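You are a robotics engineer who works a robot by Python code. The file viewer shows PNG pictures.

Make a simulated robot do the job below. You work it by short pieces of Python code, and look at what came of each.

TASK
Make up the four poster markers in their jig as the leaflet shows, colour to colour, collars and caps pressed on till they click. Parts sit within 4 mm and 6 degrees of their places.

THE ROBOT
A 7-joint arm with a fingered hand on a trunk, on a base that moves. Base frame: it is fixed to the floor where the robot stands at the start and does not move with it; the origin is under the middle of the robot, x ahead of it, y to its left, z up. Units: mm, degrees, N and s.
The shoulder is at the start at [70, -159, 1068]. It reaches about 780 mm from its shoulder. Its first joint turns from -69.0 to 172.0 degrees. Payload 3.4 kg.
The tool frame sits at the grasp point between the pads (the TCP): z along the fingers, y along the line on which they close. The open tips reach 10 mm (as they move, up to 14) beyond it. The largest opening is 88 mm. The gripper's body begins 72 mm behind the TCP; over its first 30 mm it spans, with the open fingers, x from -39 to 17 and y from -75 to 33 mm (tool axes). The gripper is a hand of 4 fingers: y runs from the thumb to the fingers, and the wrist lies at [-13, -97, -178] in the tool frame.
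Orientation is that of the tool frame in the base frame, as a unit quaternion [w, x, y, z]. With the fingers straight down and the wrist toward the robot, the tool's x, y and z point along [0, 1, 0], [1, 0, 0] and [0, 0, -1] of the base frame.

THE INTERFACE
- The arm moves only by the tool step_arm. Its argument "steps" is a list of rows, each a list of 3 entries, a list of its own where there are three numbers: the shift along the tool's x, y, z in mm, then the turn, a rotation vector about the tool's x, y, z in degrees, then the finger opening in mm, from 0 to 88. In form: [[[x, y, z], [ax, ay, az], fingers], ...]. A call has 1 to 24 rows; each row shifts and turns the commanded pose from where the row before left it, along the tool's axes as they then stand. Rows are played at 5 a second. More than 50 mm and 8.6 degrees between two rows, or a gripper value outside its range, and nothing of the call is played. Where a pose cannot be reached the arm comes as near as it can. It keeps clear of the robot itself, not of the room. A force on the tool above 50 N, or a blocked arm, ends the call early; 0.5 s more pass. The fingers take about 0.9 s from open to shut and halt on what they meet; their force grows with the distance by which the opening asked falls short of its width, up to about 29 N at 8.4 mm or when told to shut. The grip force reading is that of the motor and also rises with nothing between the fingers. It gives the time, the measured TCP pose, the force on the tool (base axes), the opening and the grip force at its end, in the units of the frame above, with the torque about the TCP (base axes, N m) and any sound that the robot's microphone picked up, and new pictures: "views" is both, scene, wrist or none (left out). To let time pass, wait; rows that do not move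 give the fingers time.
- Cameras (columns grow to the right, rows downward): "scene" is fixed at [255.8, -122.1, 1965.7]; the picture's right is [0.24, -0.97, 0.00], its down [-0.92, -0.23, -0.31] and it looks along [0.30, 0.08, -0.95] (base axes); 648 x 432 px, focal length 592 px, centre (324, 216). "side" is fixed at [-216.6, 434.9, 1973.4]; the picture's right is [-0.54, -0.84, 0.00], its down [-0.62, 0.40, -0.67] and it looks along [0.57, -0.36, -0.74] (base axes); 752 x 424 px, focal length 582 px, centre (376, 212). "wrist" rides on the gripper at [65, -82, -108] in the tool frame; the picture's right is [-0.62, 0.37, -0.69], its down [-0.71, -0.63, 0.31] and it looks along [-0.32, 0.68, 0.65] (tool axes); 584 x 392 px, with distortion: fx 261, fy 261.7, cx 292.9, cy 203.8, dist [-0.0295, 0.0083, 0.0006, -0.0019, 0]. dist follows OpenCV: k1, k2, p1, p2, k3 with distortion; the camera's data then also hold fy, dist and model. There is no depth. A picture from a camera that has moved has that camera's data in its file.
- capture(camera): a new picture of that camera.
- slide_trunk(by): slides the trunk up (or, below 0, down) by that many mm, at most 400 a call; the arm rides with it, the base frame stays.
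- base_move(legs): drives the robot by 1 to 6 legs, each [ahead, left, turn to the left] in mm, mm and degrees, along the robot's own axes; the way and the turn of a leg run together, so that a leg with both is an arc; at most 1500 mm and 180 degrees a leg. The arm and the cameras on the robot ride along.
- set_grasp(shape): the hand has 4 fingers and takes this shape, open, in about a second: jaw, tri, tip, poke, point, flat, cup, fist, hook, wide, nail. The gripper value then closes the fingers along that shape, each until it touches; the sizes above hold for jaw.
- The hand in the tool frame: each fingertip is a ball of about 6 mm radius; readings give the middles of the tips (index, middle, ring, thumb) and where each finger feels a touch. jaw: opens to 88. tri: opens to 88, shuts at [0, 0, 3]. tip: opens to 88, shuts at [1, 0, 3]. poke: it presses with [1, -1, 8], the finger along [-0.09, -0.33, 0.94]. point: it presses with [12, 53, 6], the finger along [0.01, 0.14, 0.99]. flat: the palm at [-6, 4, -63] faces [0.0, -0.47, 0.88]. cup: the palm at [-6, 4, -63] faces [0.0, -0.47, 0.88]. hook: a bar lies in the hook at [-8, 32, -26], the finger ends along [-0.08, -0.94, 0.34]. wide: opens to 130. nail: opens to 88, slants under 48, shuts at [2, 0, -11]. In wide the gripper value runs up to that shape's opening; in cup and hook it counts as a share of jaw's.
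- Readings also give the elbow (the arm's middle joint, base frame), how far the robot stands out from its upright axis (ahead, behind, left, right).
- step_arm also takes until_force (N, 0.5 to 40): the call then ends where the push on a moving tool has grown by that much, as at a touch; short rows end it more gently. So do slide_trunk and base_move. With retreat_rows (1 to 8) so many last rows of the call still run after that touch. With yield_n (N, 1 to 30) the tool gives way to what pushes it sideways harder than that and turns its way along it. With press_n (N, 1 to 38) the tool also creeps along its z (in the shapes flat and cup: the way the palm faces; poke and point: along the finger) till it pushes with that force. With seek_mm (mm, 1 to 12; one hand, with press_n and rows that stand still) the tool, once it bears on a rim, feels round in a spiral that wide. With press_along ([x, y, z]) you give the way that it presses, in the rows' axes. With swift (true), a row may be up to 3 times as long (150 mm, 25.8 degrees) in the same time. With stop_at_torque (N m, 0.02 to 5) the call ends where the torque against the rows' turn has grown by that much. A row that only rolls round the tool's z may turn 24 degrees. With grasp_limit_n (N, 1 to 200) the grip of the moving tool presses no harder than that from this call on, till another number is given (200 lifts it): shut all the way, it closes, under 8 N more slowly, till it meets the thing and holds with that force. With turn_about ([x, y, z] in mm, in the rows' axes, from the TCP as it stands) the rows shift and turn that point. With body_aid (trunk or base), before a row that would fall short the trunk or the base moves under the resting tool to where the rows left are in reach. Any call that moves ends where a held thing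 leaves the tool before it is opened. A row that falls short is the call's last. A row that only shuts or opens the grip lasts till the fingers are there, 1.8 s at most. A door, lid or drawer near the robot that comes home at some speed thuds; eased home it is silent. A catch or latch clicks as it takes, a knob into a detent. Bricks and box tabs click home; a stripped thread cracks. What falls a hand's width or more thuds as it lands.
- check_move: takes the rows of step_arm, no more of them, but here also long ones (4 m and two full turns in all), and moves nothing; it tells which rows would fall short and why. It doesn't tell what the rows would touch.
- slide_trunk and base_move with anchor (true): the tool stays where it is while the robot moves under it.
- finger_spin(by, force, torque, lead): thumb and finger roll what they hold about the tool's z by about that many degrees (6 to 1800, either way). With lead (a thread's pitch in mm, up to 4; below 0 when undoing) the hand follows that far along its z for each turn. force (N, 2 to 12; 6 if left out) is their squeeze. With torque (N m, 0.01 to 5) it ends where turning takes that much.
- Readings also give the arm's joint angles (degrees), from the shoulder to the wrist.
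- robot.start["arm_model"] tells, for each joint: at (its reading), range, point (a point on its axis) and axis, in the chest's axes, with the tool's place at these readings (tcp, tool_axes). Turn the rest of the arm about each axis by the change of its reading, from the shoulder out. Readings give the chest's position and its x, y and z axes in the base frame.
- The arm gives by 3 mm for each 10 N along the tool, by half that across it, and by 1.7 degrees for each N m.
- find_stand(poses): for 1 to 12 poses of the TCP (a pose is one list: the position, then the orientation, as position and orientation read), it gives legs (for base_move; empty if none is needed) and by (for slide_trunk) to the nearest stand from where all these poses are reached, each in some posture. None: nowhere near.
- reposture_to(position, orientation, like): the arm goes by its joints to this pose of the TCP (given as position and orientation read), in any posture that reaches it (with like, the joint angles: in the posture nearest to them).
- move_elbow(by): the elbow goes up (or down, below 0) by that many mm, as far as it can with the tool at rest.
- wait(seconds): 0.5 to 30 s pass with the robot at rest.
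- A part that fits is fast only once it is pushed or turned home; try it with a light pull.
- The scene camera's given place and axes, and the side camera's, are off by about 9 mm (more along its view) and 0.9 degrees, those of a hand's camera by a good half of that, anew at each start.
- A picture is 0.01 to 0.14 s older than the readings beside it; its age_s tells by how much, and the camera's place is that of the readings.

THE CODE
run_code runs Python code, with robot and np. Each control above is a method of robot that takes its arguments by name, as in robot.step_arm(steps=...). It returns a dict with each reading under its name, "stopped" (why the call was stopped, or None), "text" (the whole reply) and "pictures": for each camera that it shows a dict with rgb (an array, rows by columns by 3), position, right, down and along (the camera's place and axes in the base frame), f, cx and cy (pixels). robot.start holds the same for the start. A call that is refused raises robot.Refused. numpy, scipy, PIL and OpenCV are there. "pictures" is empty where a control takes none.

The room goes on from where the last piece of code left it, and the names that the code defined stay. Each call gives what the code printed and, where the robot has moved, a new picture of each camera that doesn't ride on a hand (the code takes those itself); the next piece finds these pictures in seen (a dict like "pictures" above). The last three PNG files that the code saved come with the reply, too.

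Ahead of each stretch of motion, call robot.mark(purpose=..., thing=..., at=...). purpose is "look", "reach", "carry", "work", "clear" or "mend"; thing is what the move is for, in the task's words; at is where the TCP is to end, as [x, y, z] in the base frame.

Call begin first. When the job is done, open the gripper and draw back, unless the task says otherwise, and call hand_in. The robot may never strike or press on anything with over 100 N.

Request:
begin()

```text
The code runs in /workdir/runs/start0.
time: 0.0
position: [375.0, -480.8, 1064.0]
orientation: [-0.001, 0.707, 0.707, -0.001]
ft_force: [-0.3, -0.8, 0.6]
wrist_torque: [-0.02, 0.02, 0.01]
finger_gap: 87.6
gripper_force: 0.0
shape: jaw
fingertips: [[4.3, 49.0, 2.7], [-9.1, 50.3, 2.9], [-22.6, 49.1, 0.1], [1.2, -49.5, 1.4]]
joint angles: [169.4, 13.7, -57.8, 95.0, 41.6, -54.3, -79.5]
elbow: [133.5, -249.6, 1327.6]
trunk travel left (down, up): [-690.0, 150.0]
robot x, y, heading: [-0.3, -0.8, 0.0]
stands out: [438.0, 225.0, 227.0, 538.0]
chest position: [0.8, -1.7, 1068.4]
chest axes: [[1.0, 0.0, -0.0001], [0.0, 1.0, 0.0016], [0.0001, -0.0016, 1.0]]
at 0 s; pictures: scene, side
```

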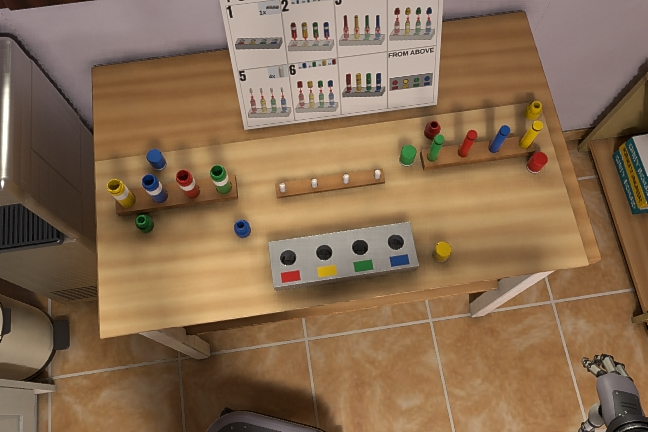

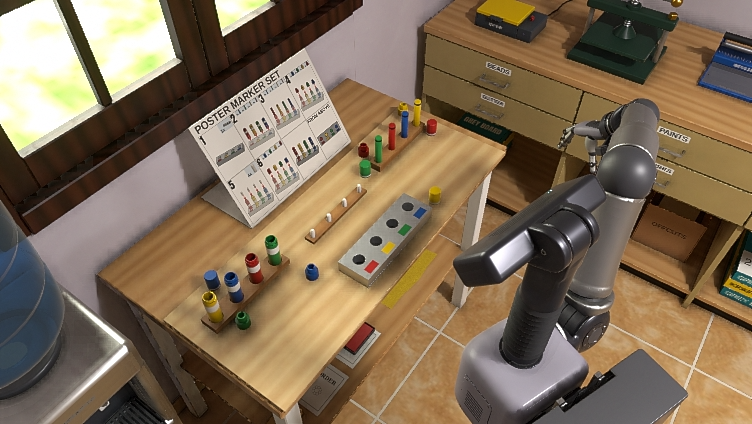

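```python
import numpy as np, cv2, json
from PIL import Image
print(robot.start.keys())
for k,v in robot.start.items():
    if k not in('pictures','text'): print(k, v)
P=robot.start['pictures']
for c in P:
    print(c,{k:(v if k!='rgb' else v.shape) for k,v in P[c].items()})
def crop(img,box,s,name):
    im=Image.fromarray(img).crop(box)
    im=im.resize((int(im.width*s),int(im.height*s)),Image.LANCZOS); im.save(name)
crop(P['scene']['rgb'],(210,0,450,140),6,'a.png')
crop(P['side']['rgb'],(180,40,360,230),6,'b.png')
w=robot.capture(camera='wrist')
print(w.keys())
pw=w['pictures']['wrist']
print({k:(v if k!='rgb' else v.shape) for k,v in pw.items()})
Image.fromarray(pw['rgb']).save('c.png')
```

```text
dict_keys(['stopped', 'text', 'time', 'position', 'orientation', 'ft_force', 'wrist_torque', 'finger_gap', 'gripper_force', 'shape', 'fingertips', 'joint angles', 'elbow', 'trunk travel left (down, up)', 'robot x, y, heading', 'stands out', 'chest position', 'chest axes', 'pictures', 'arm_model'])
stopped None
time 0.0
position [375.0, -480.8, 1064.0]
orientation [-0.001, 0.707, 0.707, -0.001]
ft_force [-0.3, -0.8, 0.6]
wrist_torque [-0.02, 0.02, 0.01]
finger_gap 87.6
gripper_force 0.0
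shape jaw
fingertips [[4.3, 49.0, 2.7], [-9.1, 50.3, 2.9], [-22.6, 49.1, 0.1], [1.2, -49.5, 1.4]]
joint angles [169.4, 13.7, -57.8, 95.0, 41.6, -54.3, -79.5]
elbow [133.5, -249.6, 1327.6]
trunk travel left (down, up) [-690.0, 150.0]
robot x, y, heading [-0.3, -0.8, 0.0]
stands out [438.0, 225.0, 227.0, 538.0]
chest position [0.8, -1.7, 1068.4]
chest axes [[1.0, 0.0, -0.0001], [0.0, 1.0, 0.0016], [0.0001, -0.0016, 1.0]]
arm_model {'at': [169.36, 13.66, -57.81, 94.98, 41.64, -54.3, -79.45], 'range': [[-66.0, 170.0], [-23.0, 147.0], [-147.0, 147.0], [2.0, 144.0], [-164.0, 164.0], [-115.0, 115.0], [-172.0, 172.0]], 'point': [[69.9, -90.5, 0.4], [69.9, -157.1, 0.5], [85.0, -176.8, 80.7], [134.0, -246.3, 259.4], [184.2, -329.7, 250.7], [277.5, -488.6, 176.2], [310.6, -488.7, 132.2]], 'axis': [[0.0, -1.0, 0.0016], [0.9828, -0.0003, -0.1846], [0.1794, -0.2346, 0.9554], [0.8549, 0.5177, -0.0334], [0.4694, -0.7993, -0.3752], [-0.7857, -0.1842, -0.5905], [0.6011, -0.0019, -0.7992]], 'slides': [False, False, False, False, False, False, False], 'tcp': [374.2, -476.4, -1.8], 'tool_axes': [[0.0003, 1.0, -0.0022], [1.0, -0.0003, -0.0009], [-0.0009, -0.0022, -1.0]]}
scene {'position': array([ 255.8, -122.1, 1965.7]), 'right': array([ 0.2438, -0.9698,  0.    ]), 'down': array([-0.9207, -0.2315, -0.3142]), 'along': array([ 0.3047,  0.0766, -0.9494]), 'f': 591.6, 'cx': 324.0, 'cy': 216.0, 'age_s': 0.033, 'rgb': (432, 648, 3)}
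wrist {'position': array([ 291.6, -413.8, 1173.7]), 'right': array([ 0.3696, -0.6213,  0.6909]), 'down': array([-0.6313, -0.7135, -0.3039]), 'along': array([ 0.6819, -0.3238, -0.656 ]), 'f': 261.0, 'cx': 292.9, 'cy': 203.8, 'fy': 261.7, 'dist': array([-0.0295,  0.0083,  0.0006, -0.0019,  0.    ]), 'model': 'radial', 'age_s': 0.041, 'rgb': (392, 584, 3)}
side {'position': array([-216.6,  434.9, 1973.4]), 'right': array([-0.539 , -0.8423,  0.    ]), 'down': array([-0.6235,  0.399 , -0.6724]), 'along': array([ 0.5663, -0.3624, -0.7402]), 'f': 582.5, 'cx': 376.0, 'cy': 212.0, 'age_s': 0.024, 'rgb': (424, 752, 3)}
dict_keys(['stopped', 'text', 'taken', 'pictures'])
{'position': array([ 291.6, -413.8, 1173.7]), 'right': array([ 0.3696, -0.6213,  0.6909]), 'down': array([-0.6313, -0.7135, -0.3039]), 'along': array([ 0.6819, -0.3238, -0.656 ]), 'f': 261.0, 'cx': 292.9, 'cy': 203.8, 'fy': 261.7, 'dist': array([-0.0295,  0.0083,  0.0006, -0.0019,  0.    ]), 'model': 'radial', 'age_s': 0.041, 'rgb': (392, 584, 3)}
at 0 s; pictures: a.png, b.png, c.png
```

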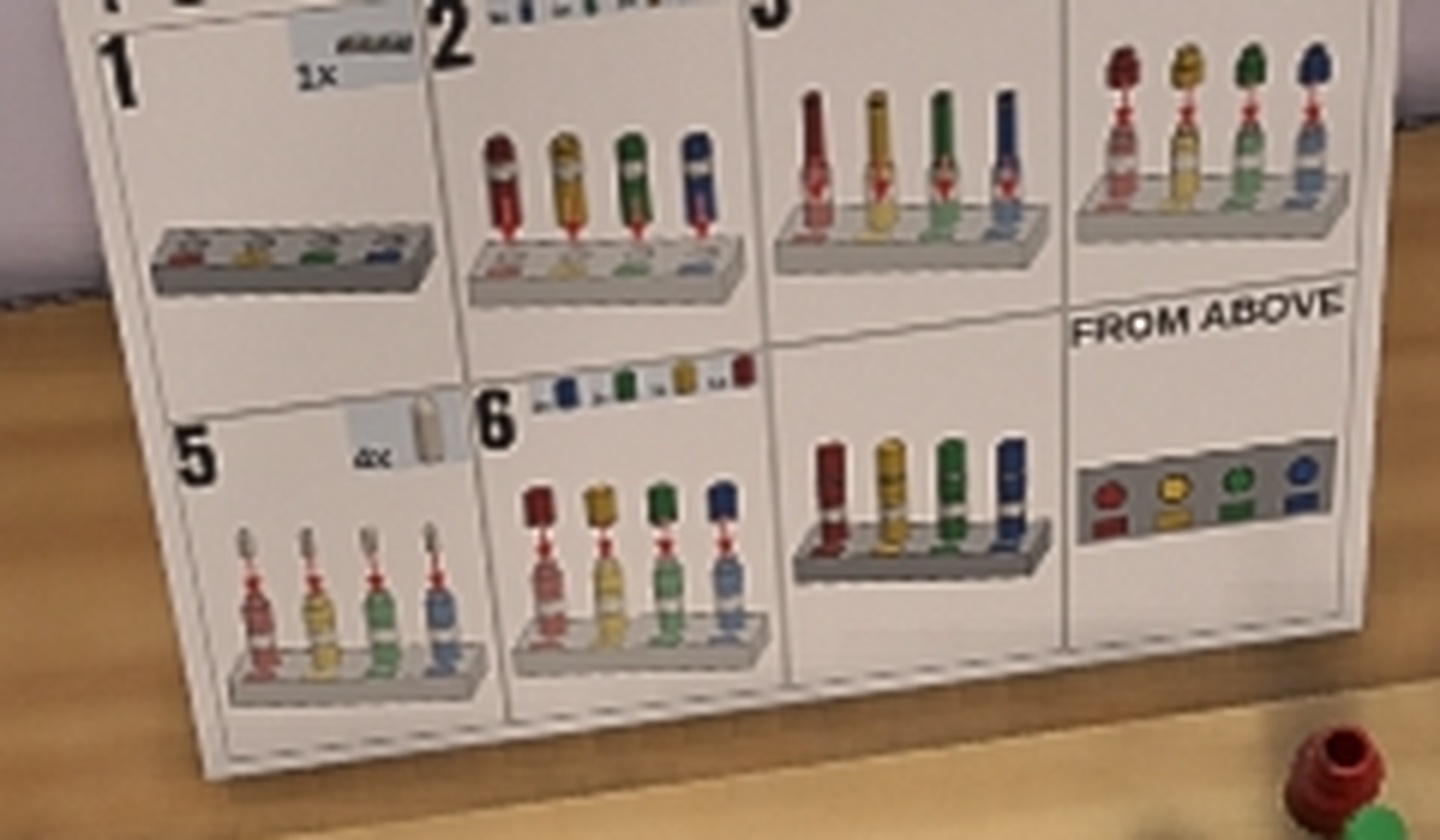

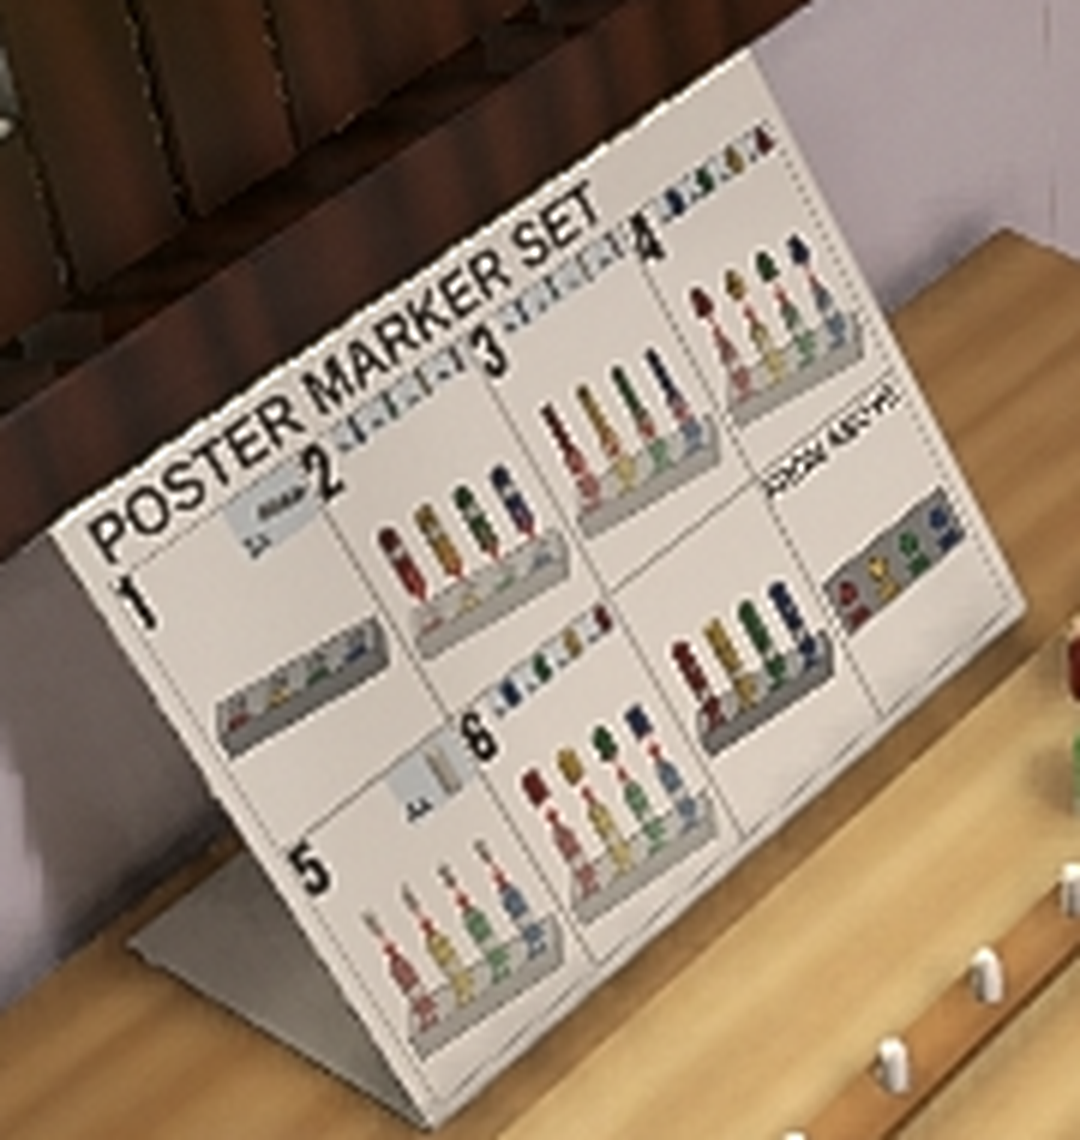

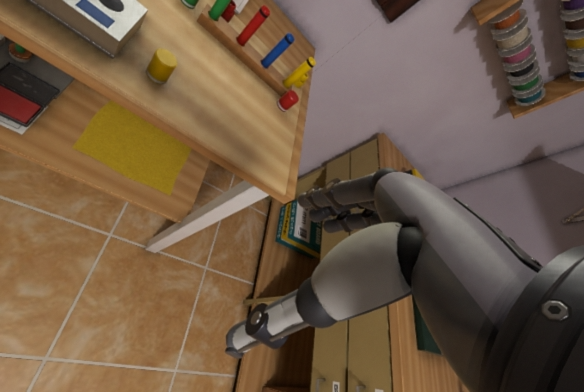

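```python
def avg(cam,n=8):
    ims=[];
    for i in range(n):
        p=robot.capture(camera=cam)['pictures'][cam]; ims.append(p['rgb'].astype(np.float32))
    p=dict(p); p['rgb']=np.clip(np.mean(ims,0),0,255).round().astype(np.uint8); p['f32']=np.mean(ims,0); return p
S0=avg('scene');D0=avg('side');W0=avg('wrist')
def crop(img,box,s,name=None,grid=None):
    x0,y0,x1,y1=box
    M=np.array([[s,0,-(x0-0.5)*s-0.5],[0,s,-(y0-0.5)*s-0.5]],float)
    im=cv2.warpAffine(img,M,(int((x1-x0)*s),int((y1-y0)*s)),flags=cv2.INTER_CUBIC)
    if grid:
        for x in range((x0//grid+1)*grid,x1,grid):
            X=int(round((x-x0+0.5)*s-0.5)); cv2.line(im,(X,0),(X,8),(255,255,255),1); cv2.putText(im,str(x),(X-12,20),0,0.4,(255,255,255),1)
        for y in range((y0//grid+1)*grid,y1,grid):
            Y=int(round((y-y0+0.5)*s-0.5)); cv2.line(im,(0,Y),(8,Y),(255,255,255),1); cv2.putText(im,str(y),(10,Y+4),0,0.4,(255,255,255),1)
    if name: Image.fromarray(im).save(name)
    return im
crop(S0['rgb'],(95,135,265,250),8,'a.png',10)
crop(S0['rgb'],(260,155,460,300),7,'b.png',10)
crop(S0['rgb'],(390,90,560,190),8,'c.png',10)
```

```text
at 0 s; pictures: a.png, b.png, c.png
```

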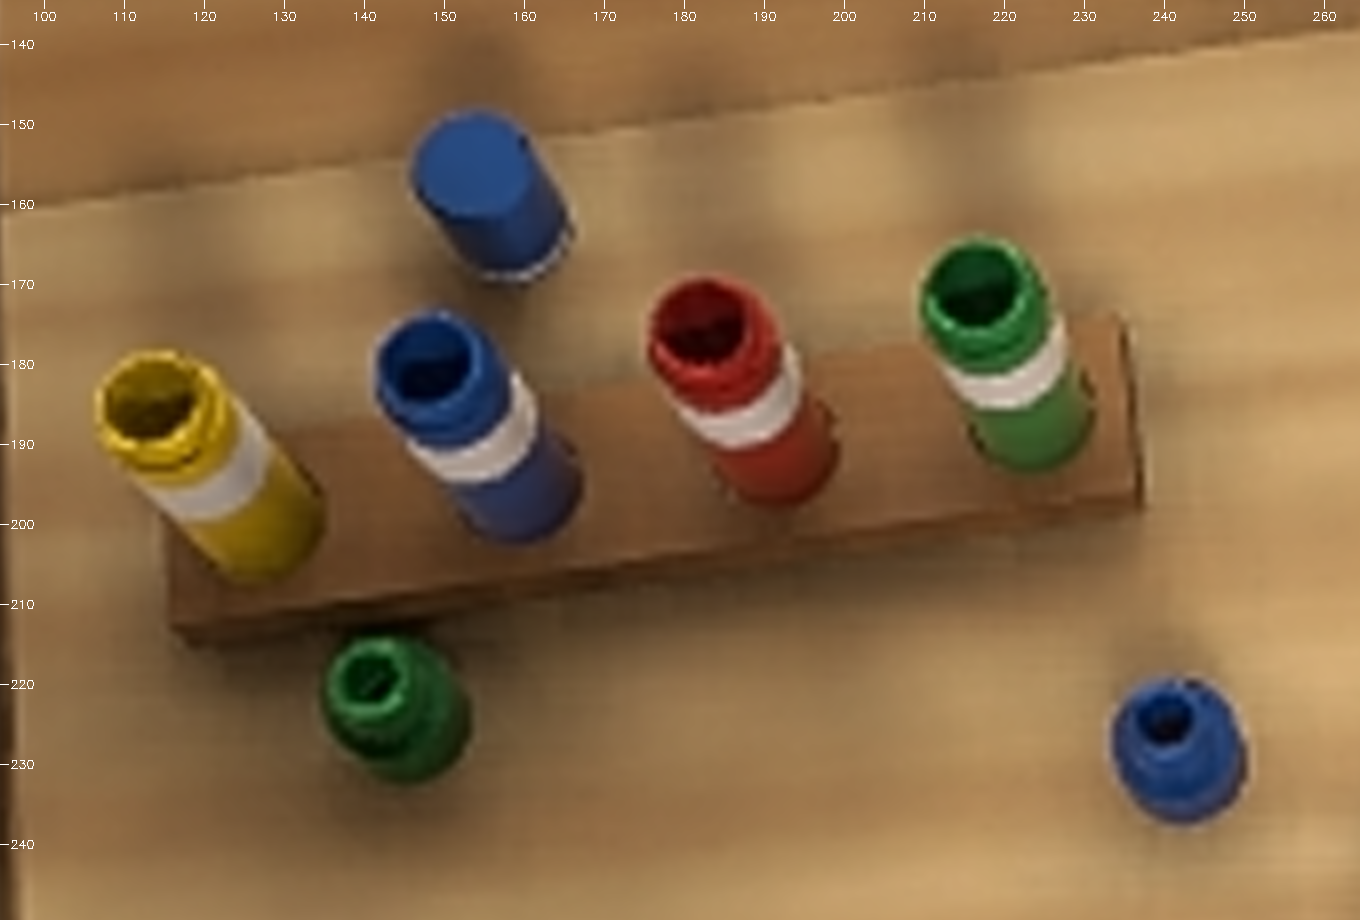

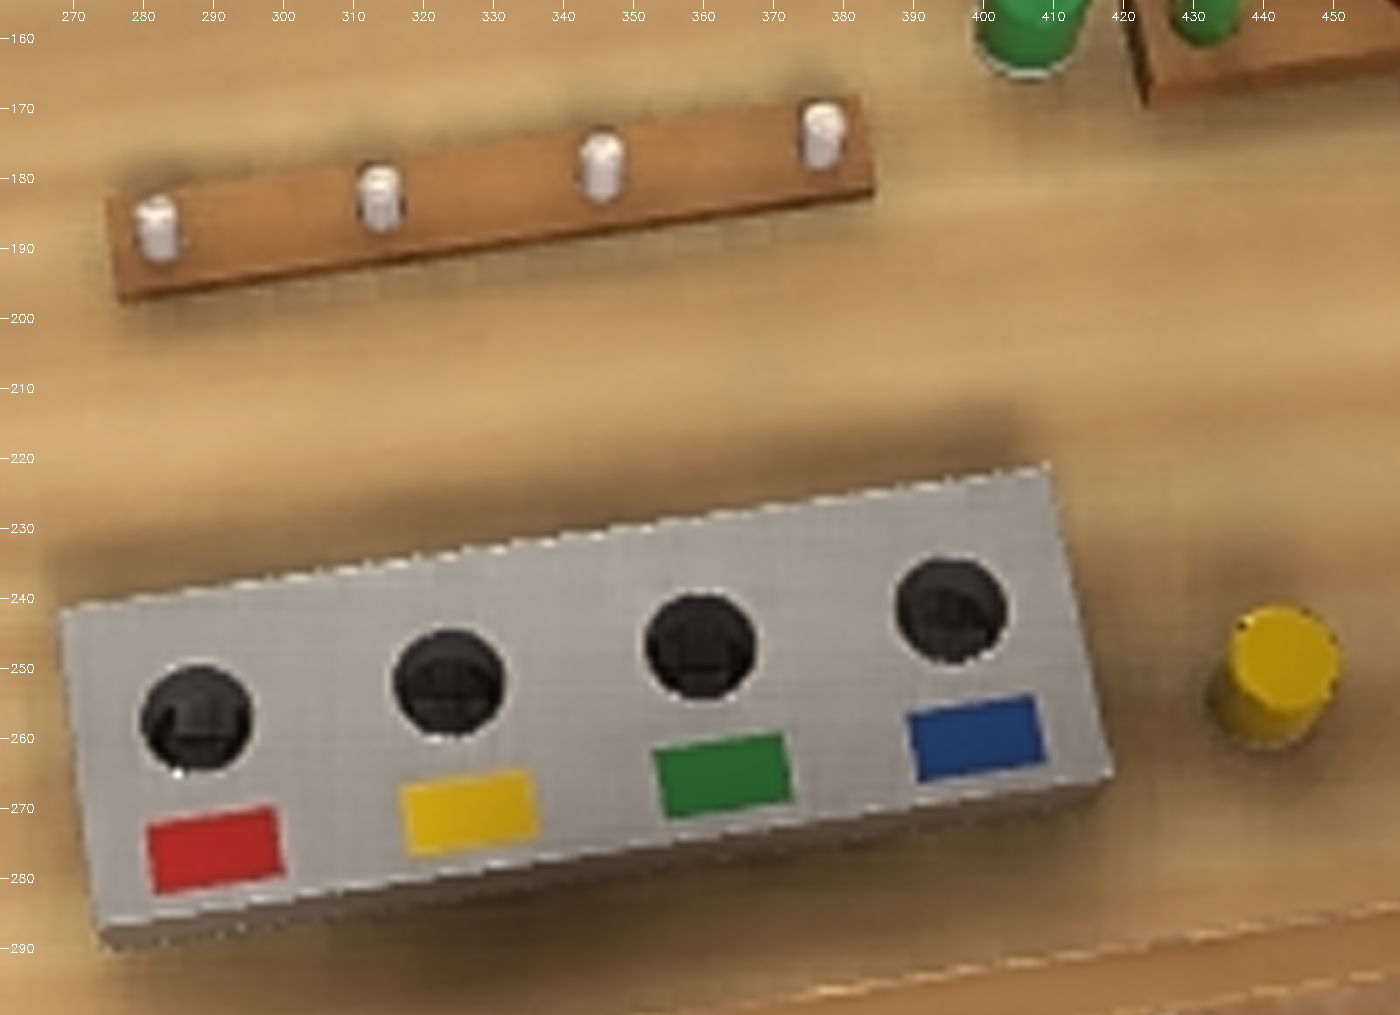

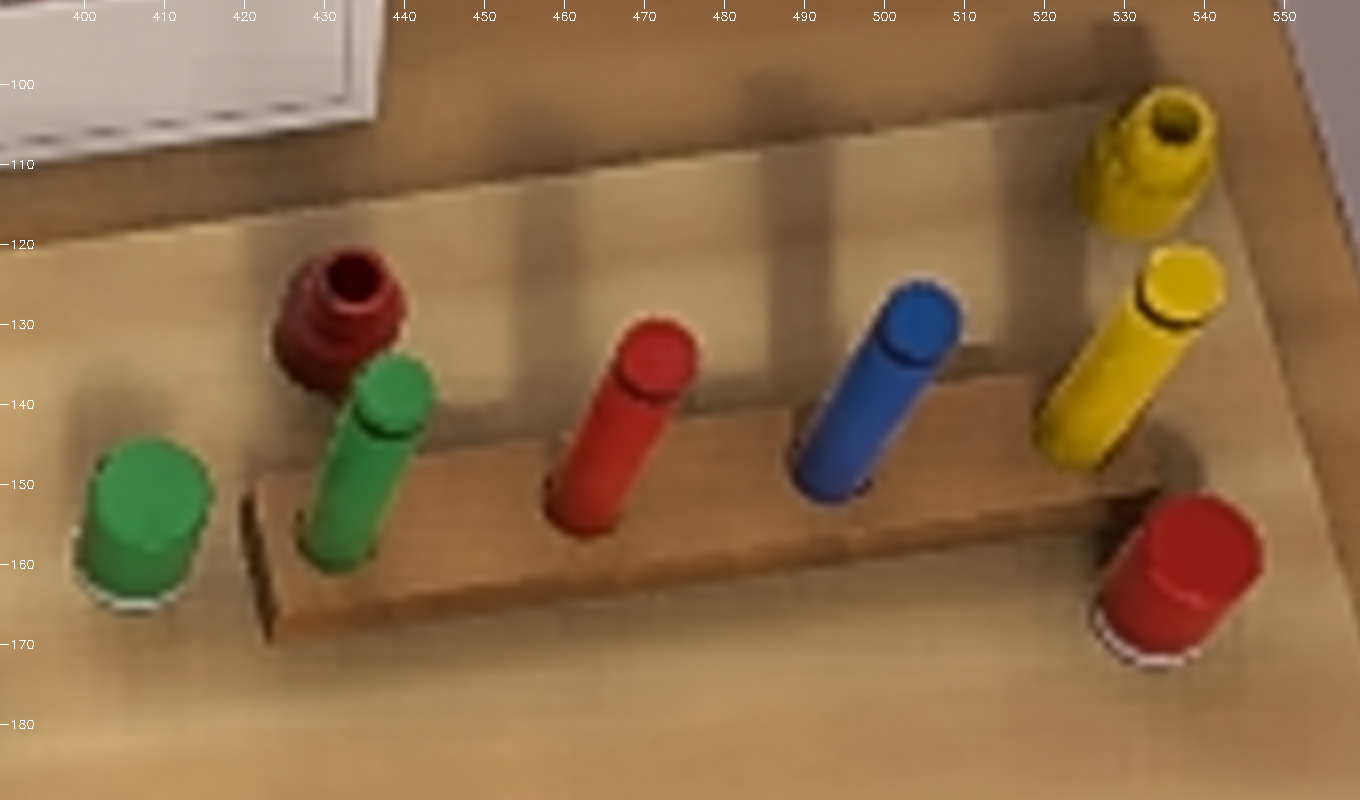

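```python
crop(D0['rgb'],(190,225,330,340),9,'a.png',10)
crop(D0['rgb'],(295,170,455,295),8,'b.png',10)
crop(D0['rgb'],(345,90,455,190),10,'c.png',10)
```

```text
at 0 s; pictures: a.png, b.png, c.png
```

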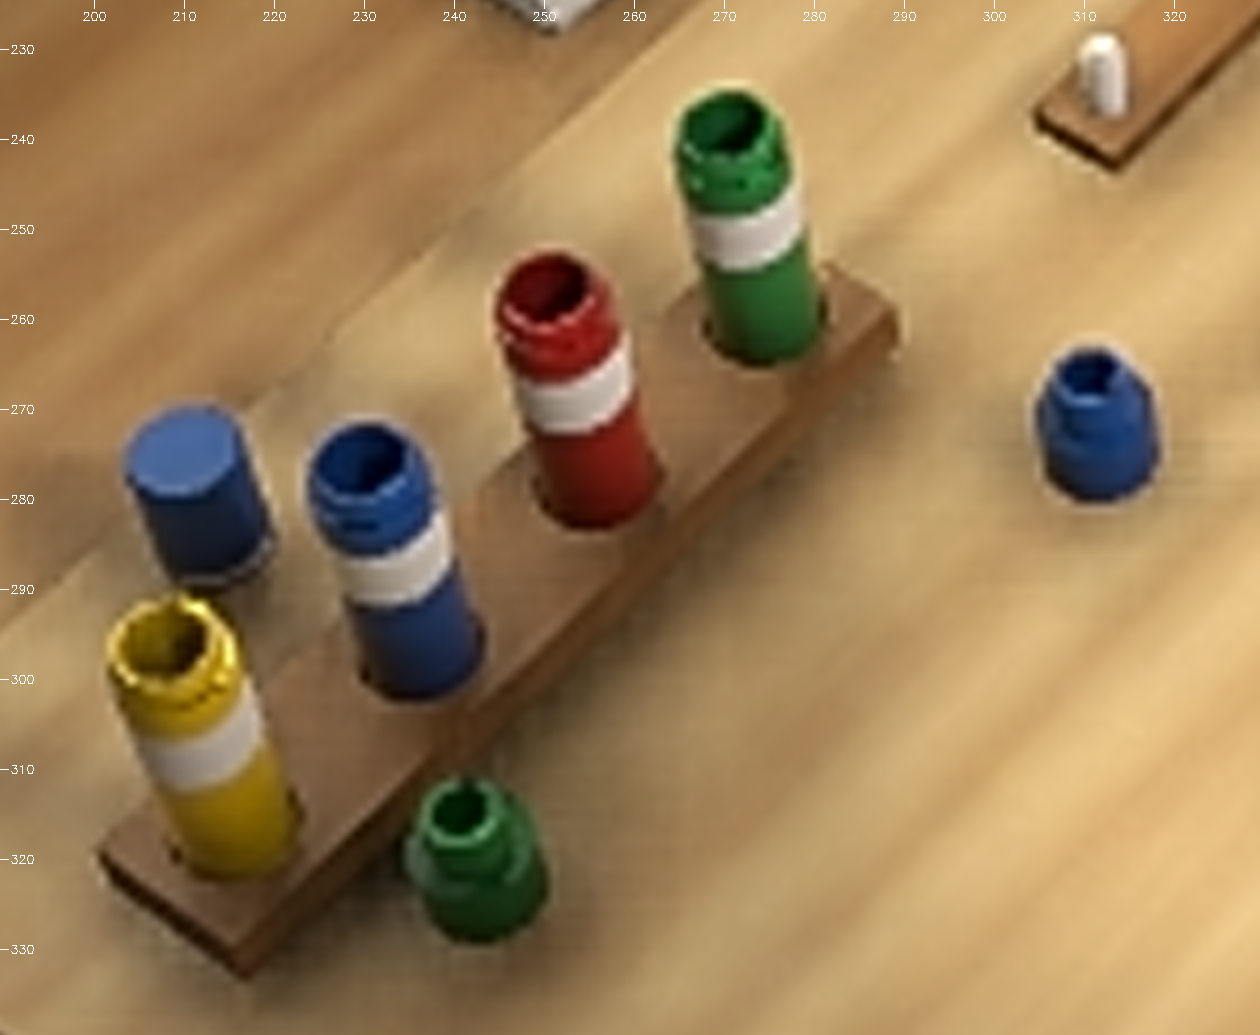

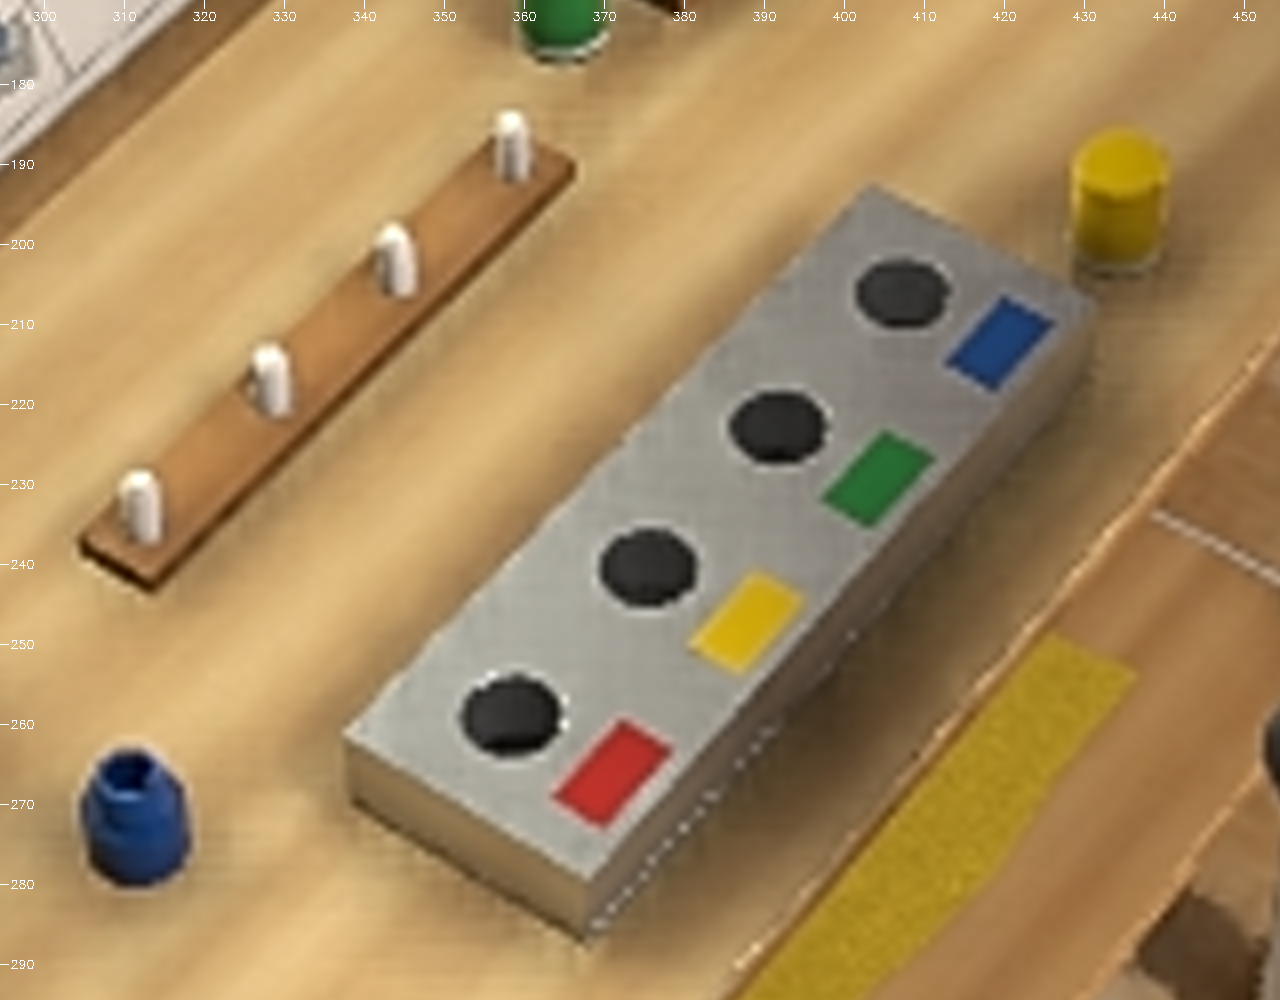

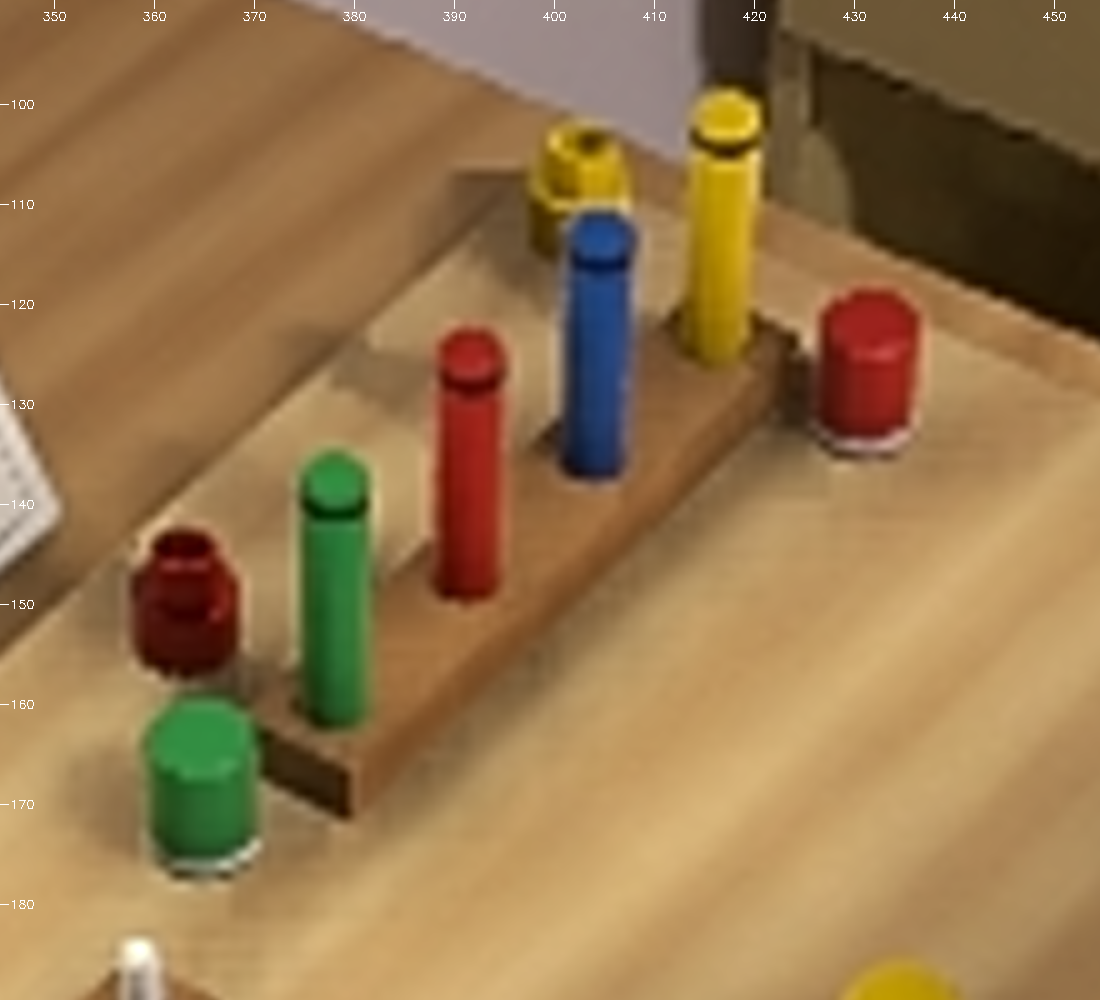

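```python
from scipy.spatial.transform import Rotation as Rot
from scipy.optimize import least_squares
def un(x0,y0,s): return lambda X,Y:(x0+(X+0.5)/s-0.5,y0+(Y+0.5)/s-0.5)
sa,sb,sc=un(95,135,8),un(260,155,7),un(390,90,8)
da,db,dc=un(190,225,9),un(295,170,8),un(345,90,10)
obs={
'bY':(sa(152,402),da(166,640)),'bB':(sa(427,368),da(365,465)),'bR':(sa(702,326),da(549,288)),'bG':(sa(974,290),da(727,124)),
'capB':(sa(472,165),da(185,451)),'colG':(sa(372,676),da(461,805)),'colB':(sa(1166,716),da(1089,372)),
'hR':(sb(198,718),db(512,716)),'hY':(sb(450,683),db(649,567)),'hG':(sb(701,647),db(778,428)),'hB':(sb(951,610),db(902,294)),
'j1':(sb(58,610),db(343,735)),'j2':(sb(1047,465),db(872,182)),'j3':(sb(1113,775),db(1098,300)),'j4':(sb(98,928),db(586,880)),
'n1':(sb(156,208),db(139,480)),'n2':(sb(380,177),db(268,352)),'n3':(sb(603,144),db(393,232)),'n4':(sb(823,113),db(511,119)),
'capY':(sb(1284,657),db(1120,164)),'capG':(sc(152,491),dc(201,735)),'capR':(sc(1202,546),dc(870,322)),
'colR':(sc(354,276),dc(185,546)),'colY':(sc(1174,122),dc(584,141)),
'cG':(sc(395,390),dc(335,478)),'cR':(sc(658,356),dc(472,353)),'cB':(sc(922,318),dc(601,236)),'cY':(sc(1183,281),dc(727,114)),
}
def camR(c): return np.array([c['right'],c['down'],c['along']],float)
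def ray(c,uv):
    if 'dist' in c:
        K=np.array([[c['f'],0,c['cx']],[0,c['fy'],c['cy']],[0,0,1]])
        n=cv2.undistortPointsIter(np.array([[uv]],float),K,np.array(c['dist']),None,None,(3,50,1e-9))[0,0]
    else: n=[(uv[0]-c['cx'])/c['f'],(uv[1]-c['cy'])/c['f']]
    d=camR(c).T@np.array([n[0],n[1],1]); return np.array(c['position'],float),d/np.linalg.norm(d)
def proj(c,X):
    X=np.asarray(X,float); q=(X-c['position'])@camR(c).T
    x=q[...,0]/q[...,2];y=q[...,1]/q[...,2]
    if 'dist' in c:
        k1,k2,p1,p2,k3=c['dist']; r2=x*x+y*y; g=1+k1*r2+k2*r2**2+k3*r2**3
        x,y=x*g+2*p1*x*y+p2*(r2+2*x*x),y*g+p1*(r2+2*y*y)+2*p2*x*y
    return np.stack([c['cx']+c['f']*x,c['cy']+c.get('fy',c['f'])*y],-1)
def tri(rays):
    A=np.zeros((3,3));b=np.zeros(3)
    for o,d in rays:
        M=np.eye(3)-np.outer(d,d);A+=M;b+=M@o
    X=np.linalg.solve(A,b); return X,[np.linalg.norm(np.cross(X-o,d)) for o,d in rays]
def atz(c,uv,z):
    o,d=ray(c,uv); return o+d*(z-o[2])/d[2]
np.set_printoptions(precision=2,suppress=True,linewidth=160)
for k,(a,b) in obs.items():
    print(k,*tri([ray(S0,a),ray(D0,b)]))
crop(S0['rgb'],(560,335,648,432),10,'a.png',10)
crop(D0['rgb'],(540,100,640,200),10,'b.png',10)
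crop(W0['rgb'],(0,0,340,130),4,'c.png',20)
```

```text
bY [551.12 355.48 949.07] [np.float64(6.071972842965237), np.float64(6.071972842965389)]
bB [574.46 296.71 947.85] [np.float64(5.434922348079003), np.float64(5.434922348078962)]
bR [599.31 237.58 949.13] [np.float64(5.143387701121594), np.float64(5.143387701121556)]
bG [622.43 178.34 950.69] [np.float64(4.74342539463525), np.float64(4.743425394635259)]
capB [645.17 326.19 893.46] [np.float64(5.502275434711196), np.float64(5.502275434711027)]
colG [515.49 308.58 886.03] [np.float64(6.0809265860706265), np.float64(6.080926586070764)]
colB [551.23 119.54 885.15] [np.float64(4.334591313932531), np.float64(4.334591313932693)]
hR [510.7   14.03 882.19] [np.float64(3.823816120066718), np.float64(3.823816120066819)]
hY [536.1  -49.78 883.6 ] [np.float64(3.5151213305157367), np.float64(3.5151213305156865)]
hG [ 562.14 -113.5   883.35] [np.float64(3.077282923488829), np.float64(3.0772829234890198)]
hB [ 587.99 -177.36  884.29] [np.float64(2.3949150514676236), np.float64(2.3949150514674105)]
j1 [531.02  59.23 882.05] [np.float64(4.308653707828636), np.float64(4.308653707828558)]
j2 [ 632.75 -194.92  887.48] [np.float64(1.155310258039682), np.float64(1.1553102580393555)]
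j3 [ 553.8  -229.3   882.62] [np.float64(2.041044006584506), np.float64(2.041044006584472)]
j4 [449.91  25.56 879.62] [np.float64(4.58675657260799), np.float64(4.58675657260791)]
n1 [649.53  63.76 883.44] [np.float64(3.5689298889416947), np.float64(3.5689298889415726)]
n2 [673.23   4.91 885.  ] [np.float64(3.477822912466532), np.float64(3.477822912466363)]
n3 [697.31 -54.04 885.53] [np.float64(2.6784128778125007), np.float64(2.6784128778126024)]
n4 [ 720.94 -112.4   885.9 ] [np.float64(2.0854182629973033), np.float64(2.0854182629972815)]
capY [ 595.04 -267.35  888.31] [np.float64(1.5228554510990049), np.float64(1.5228554510988441)]
capG [ 772.63 -163.72  896.44] [np.float64(1.85194835281253), np.float64(1.8519483528126983)]
capR [ 818.39 -418.31  897.51] [np.float64(0.6015560616687661), np.float64(0.6015560616684712)]
colR [ 843.41 -201.66  894.28] [np.float64(1.1547774466487726), np.float64(1.1547774466486955)]
colY [ 932.4  -395.59  898.9 ] [np.float64(0.7162248880738612), np.float64(0.7162248880738695)]
cG [ 781.23 -211.56  959.11] [np.float64(1.3327594031864012), np.float64(1.3327594031864451)]
cR [ 803.7  -269.84  960.71] [np.float64(0.9193961010765428), np.float64(0.9193961010765035)]
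cB [ 828.87 -329.04  959.22] [np.float64(0.2904768171158035), np.float64(0.2904768171156882)]
cY [ 849.96 -386.12  964.6 ] [np.float64(0.09109003166745283), np.float64(0.09109003166759631)]
at 0 s; pictures: a.png, b.png, c.png
```

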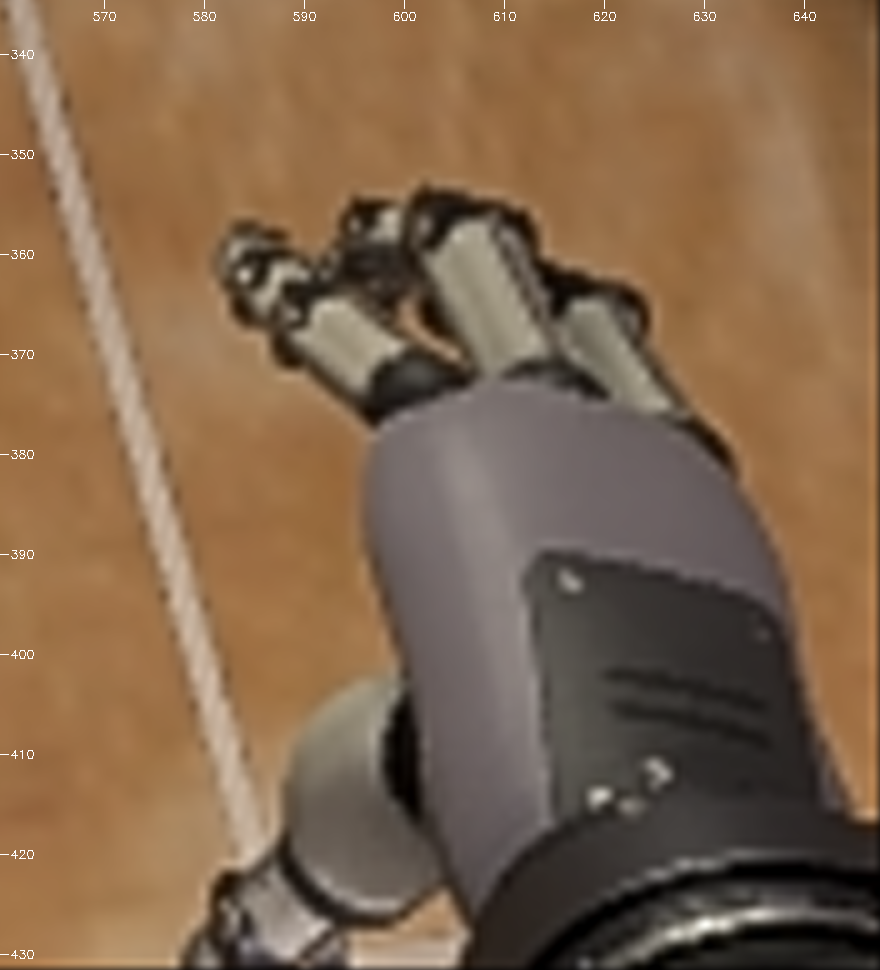

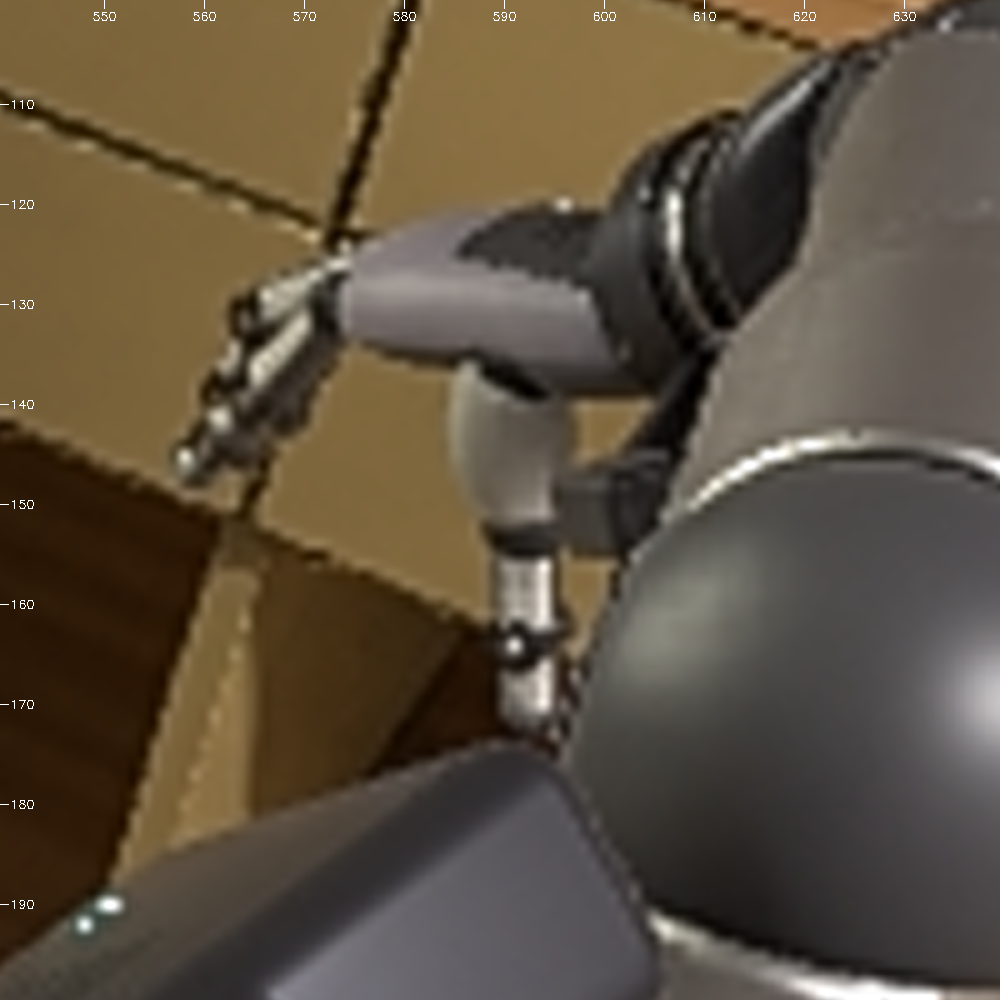

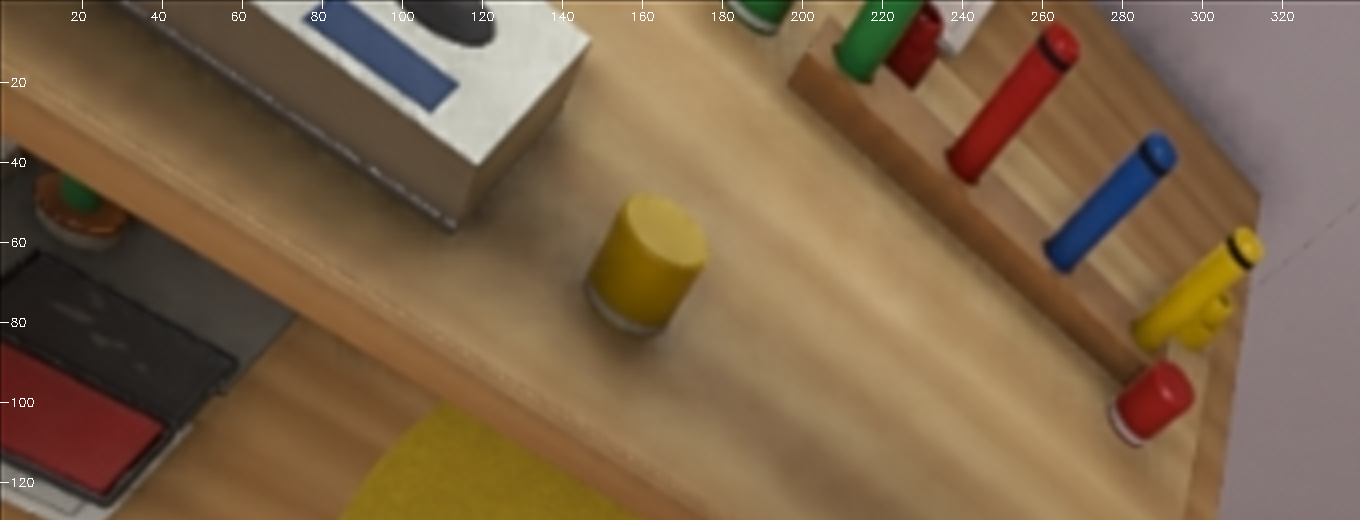

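```python
def Rq(q): return Rot.from_quat([q[1],q[2],q[3],q[0]]).as_matrix()
def qR(R):
    q=Rot.from_matrix(R).as_quat(); return [float(q[3]),float(q[0]),float(q[1]),float(q[2])]
st=robot.start
R0=Rq(st['orientation']);p0=np.array(st['position'])
tips=np.array(st['fingertips'])@R0.T+p0
def overlay(c,box,s,pts,name=None,rad=None,grid=10,img=None):
    im=crop(c['rgb'] if img is None else img,box,s,None,grid).copy()
    for X in pts:
        uv=proj(c,X); P_=((uv[0]-box[0]+0.5)*s-0.5,(uv[1]-box[1]+0.5)*s-0.5)
        r=2 if rad is None else rad*c['f']/np.linalg.norm(X-c['position'])*s
        cv2.circle(im,(int(P_[0]*16),int(P_[1]*16)),int(r*16),(0,255,255),1,cv2.LINE_AA,4)
    if name: Image.fromarray(im).save(name)
    return im
overlay(W0,(210,160,400,370),5,tips,'a.png',6)
overlay(S0,(560,335,648,432),10,tips,'b.png',6)
overlay(D0,(540,100,640,200),10,tips,'c.png',6)
print('wrist cam in tool',R0.T@(W0['position']-p0),camR(W0)@R0)
for uv in [(100,337),(586,265),(598,261),(526,11),(92,68),(246,129),(436,104)]:
    X=atz(S0,uv,850); a=np.radians(22);print(uv,X,X[0]*np.cos(a)+X[1]*np.sin(a),-X[0]*np.sin(a)+X[1]*np.cos(a))
```

```text
wrist cam in tool [  67.    -83.71 -109.46] [[-0.62  0.37 -0.69]
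 [-0.71 -0.63  0.31]
 [-0.32  0.68  0.65]]
(100, 337) [282.3  314.26 850.  ] 379.468840522829 185.62278763828886
(586, 265) [ 640.59 -547.67  850.  ] 388.7848629503326 -747.764161199786
(598, 261) [ 654.24 -569.36  850.  ] 393.3128815773411 -772.9806556099015
(526, 11) [1194.24 -353.49  850.  ] 974.862673745259 -775.116024740336
(92, 68) [818.81 537.52 850.  ] 960.5416855007527 191.64797533127643
(246, 129) [759.74 172.53 850.  ] 769.0451856721477 -124.64015937824877
(436, 104) [ 914.2 -201.3  850. ] 772.222628487586 -529.1078713016976
at 0 s; pictures: a.png, b.png, c.png
```

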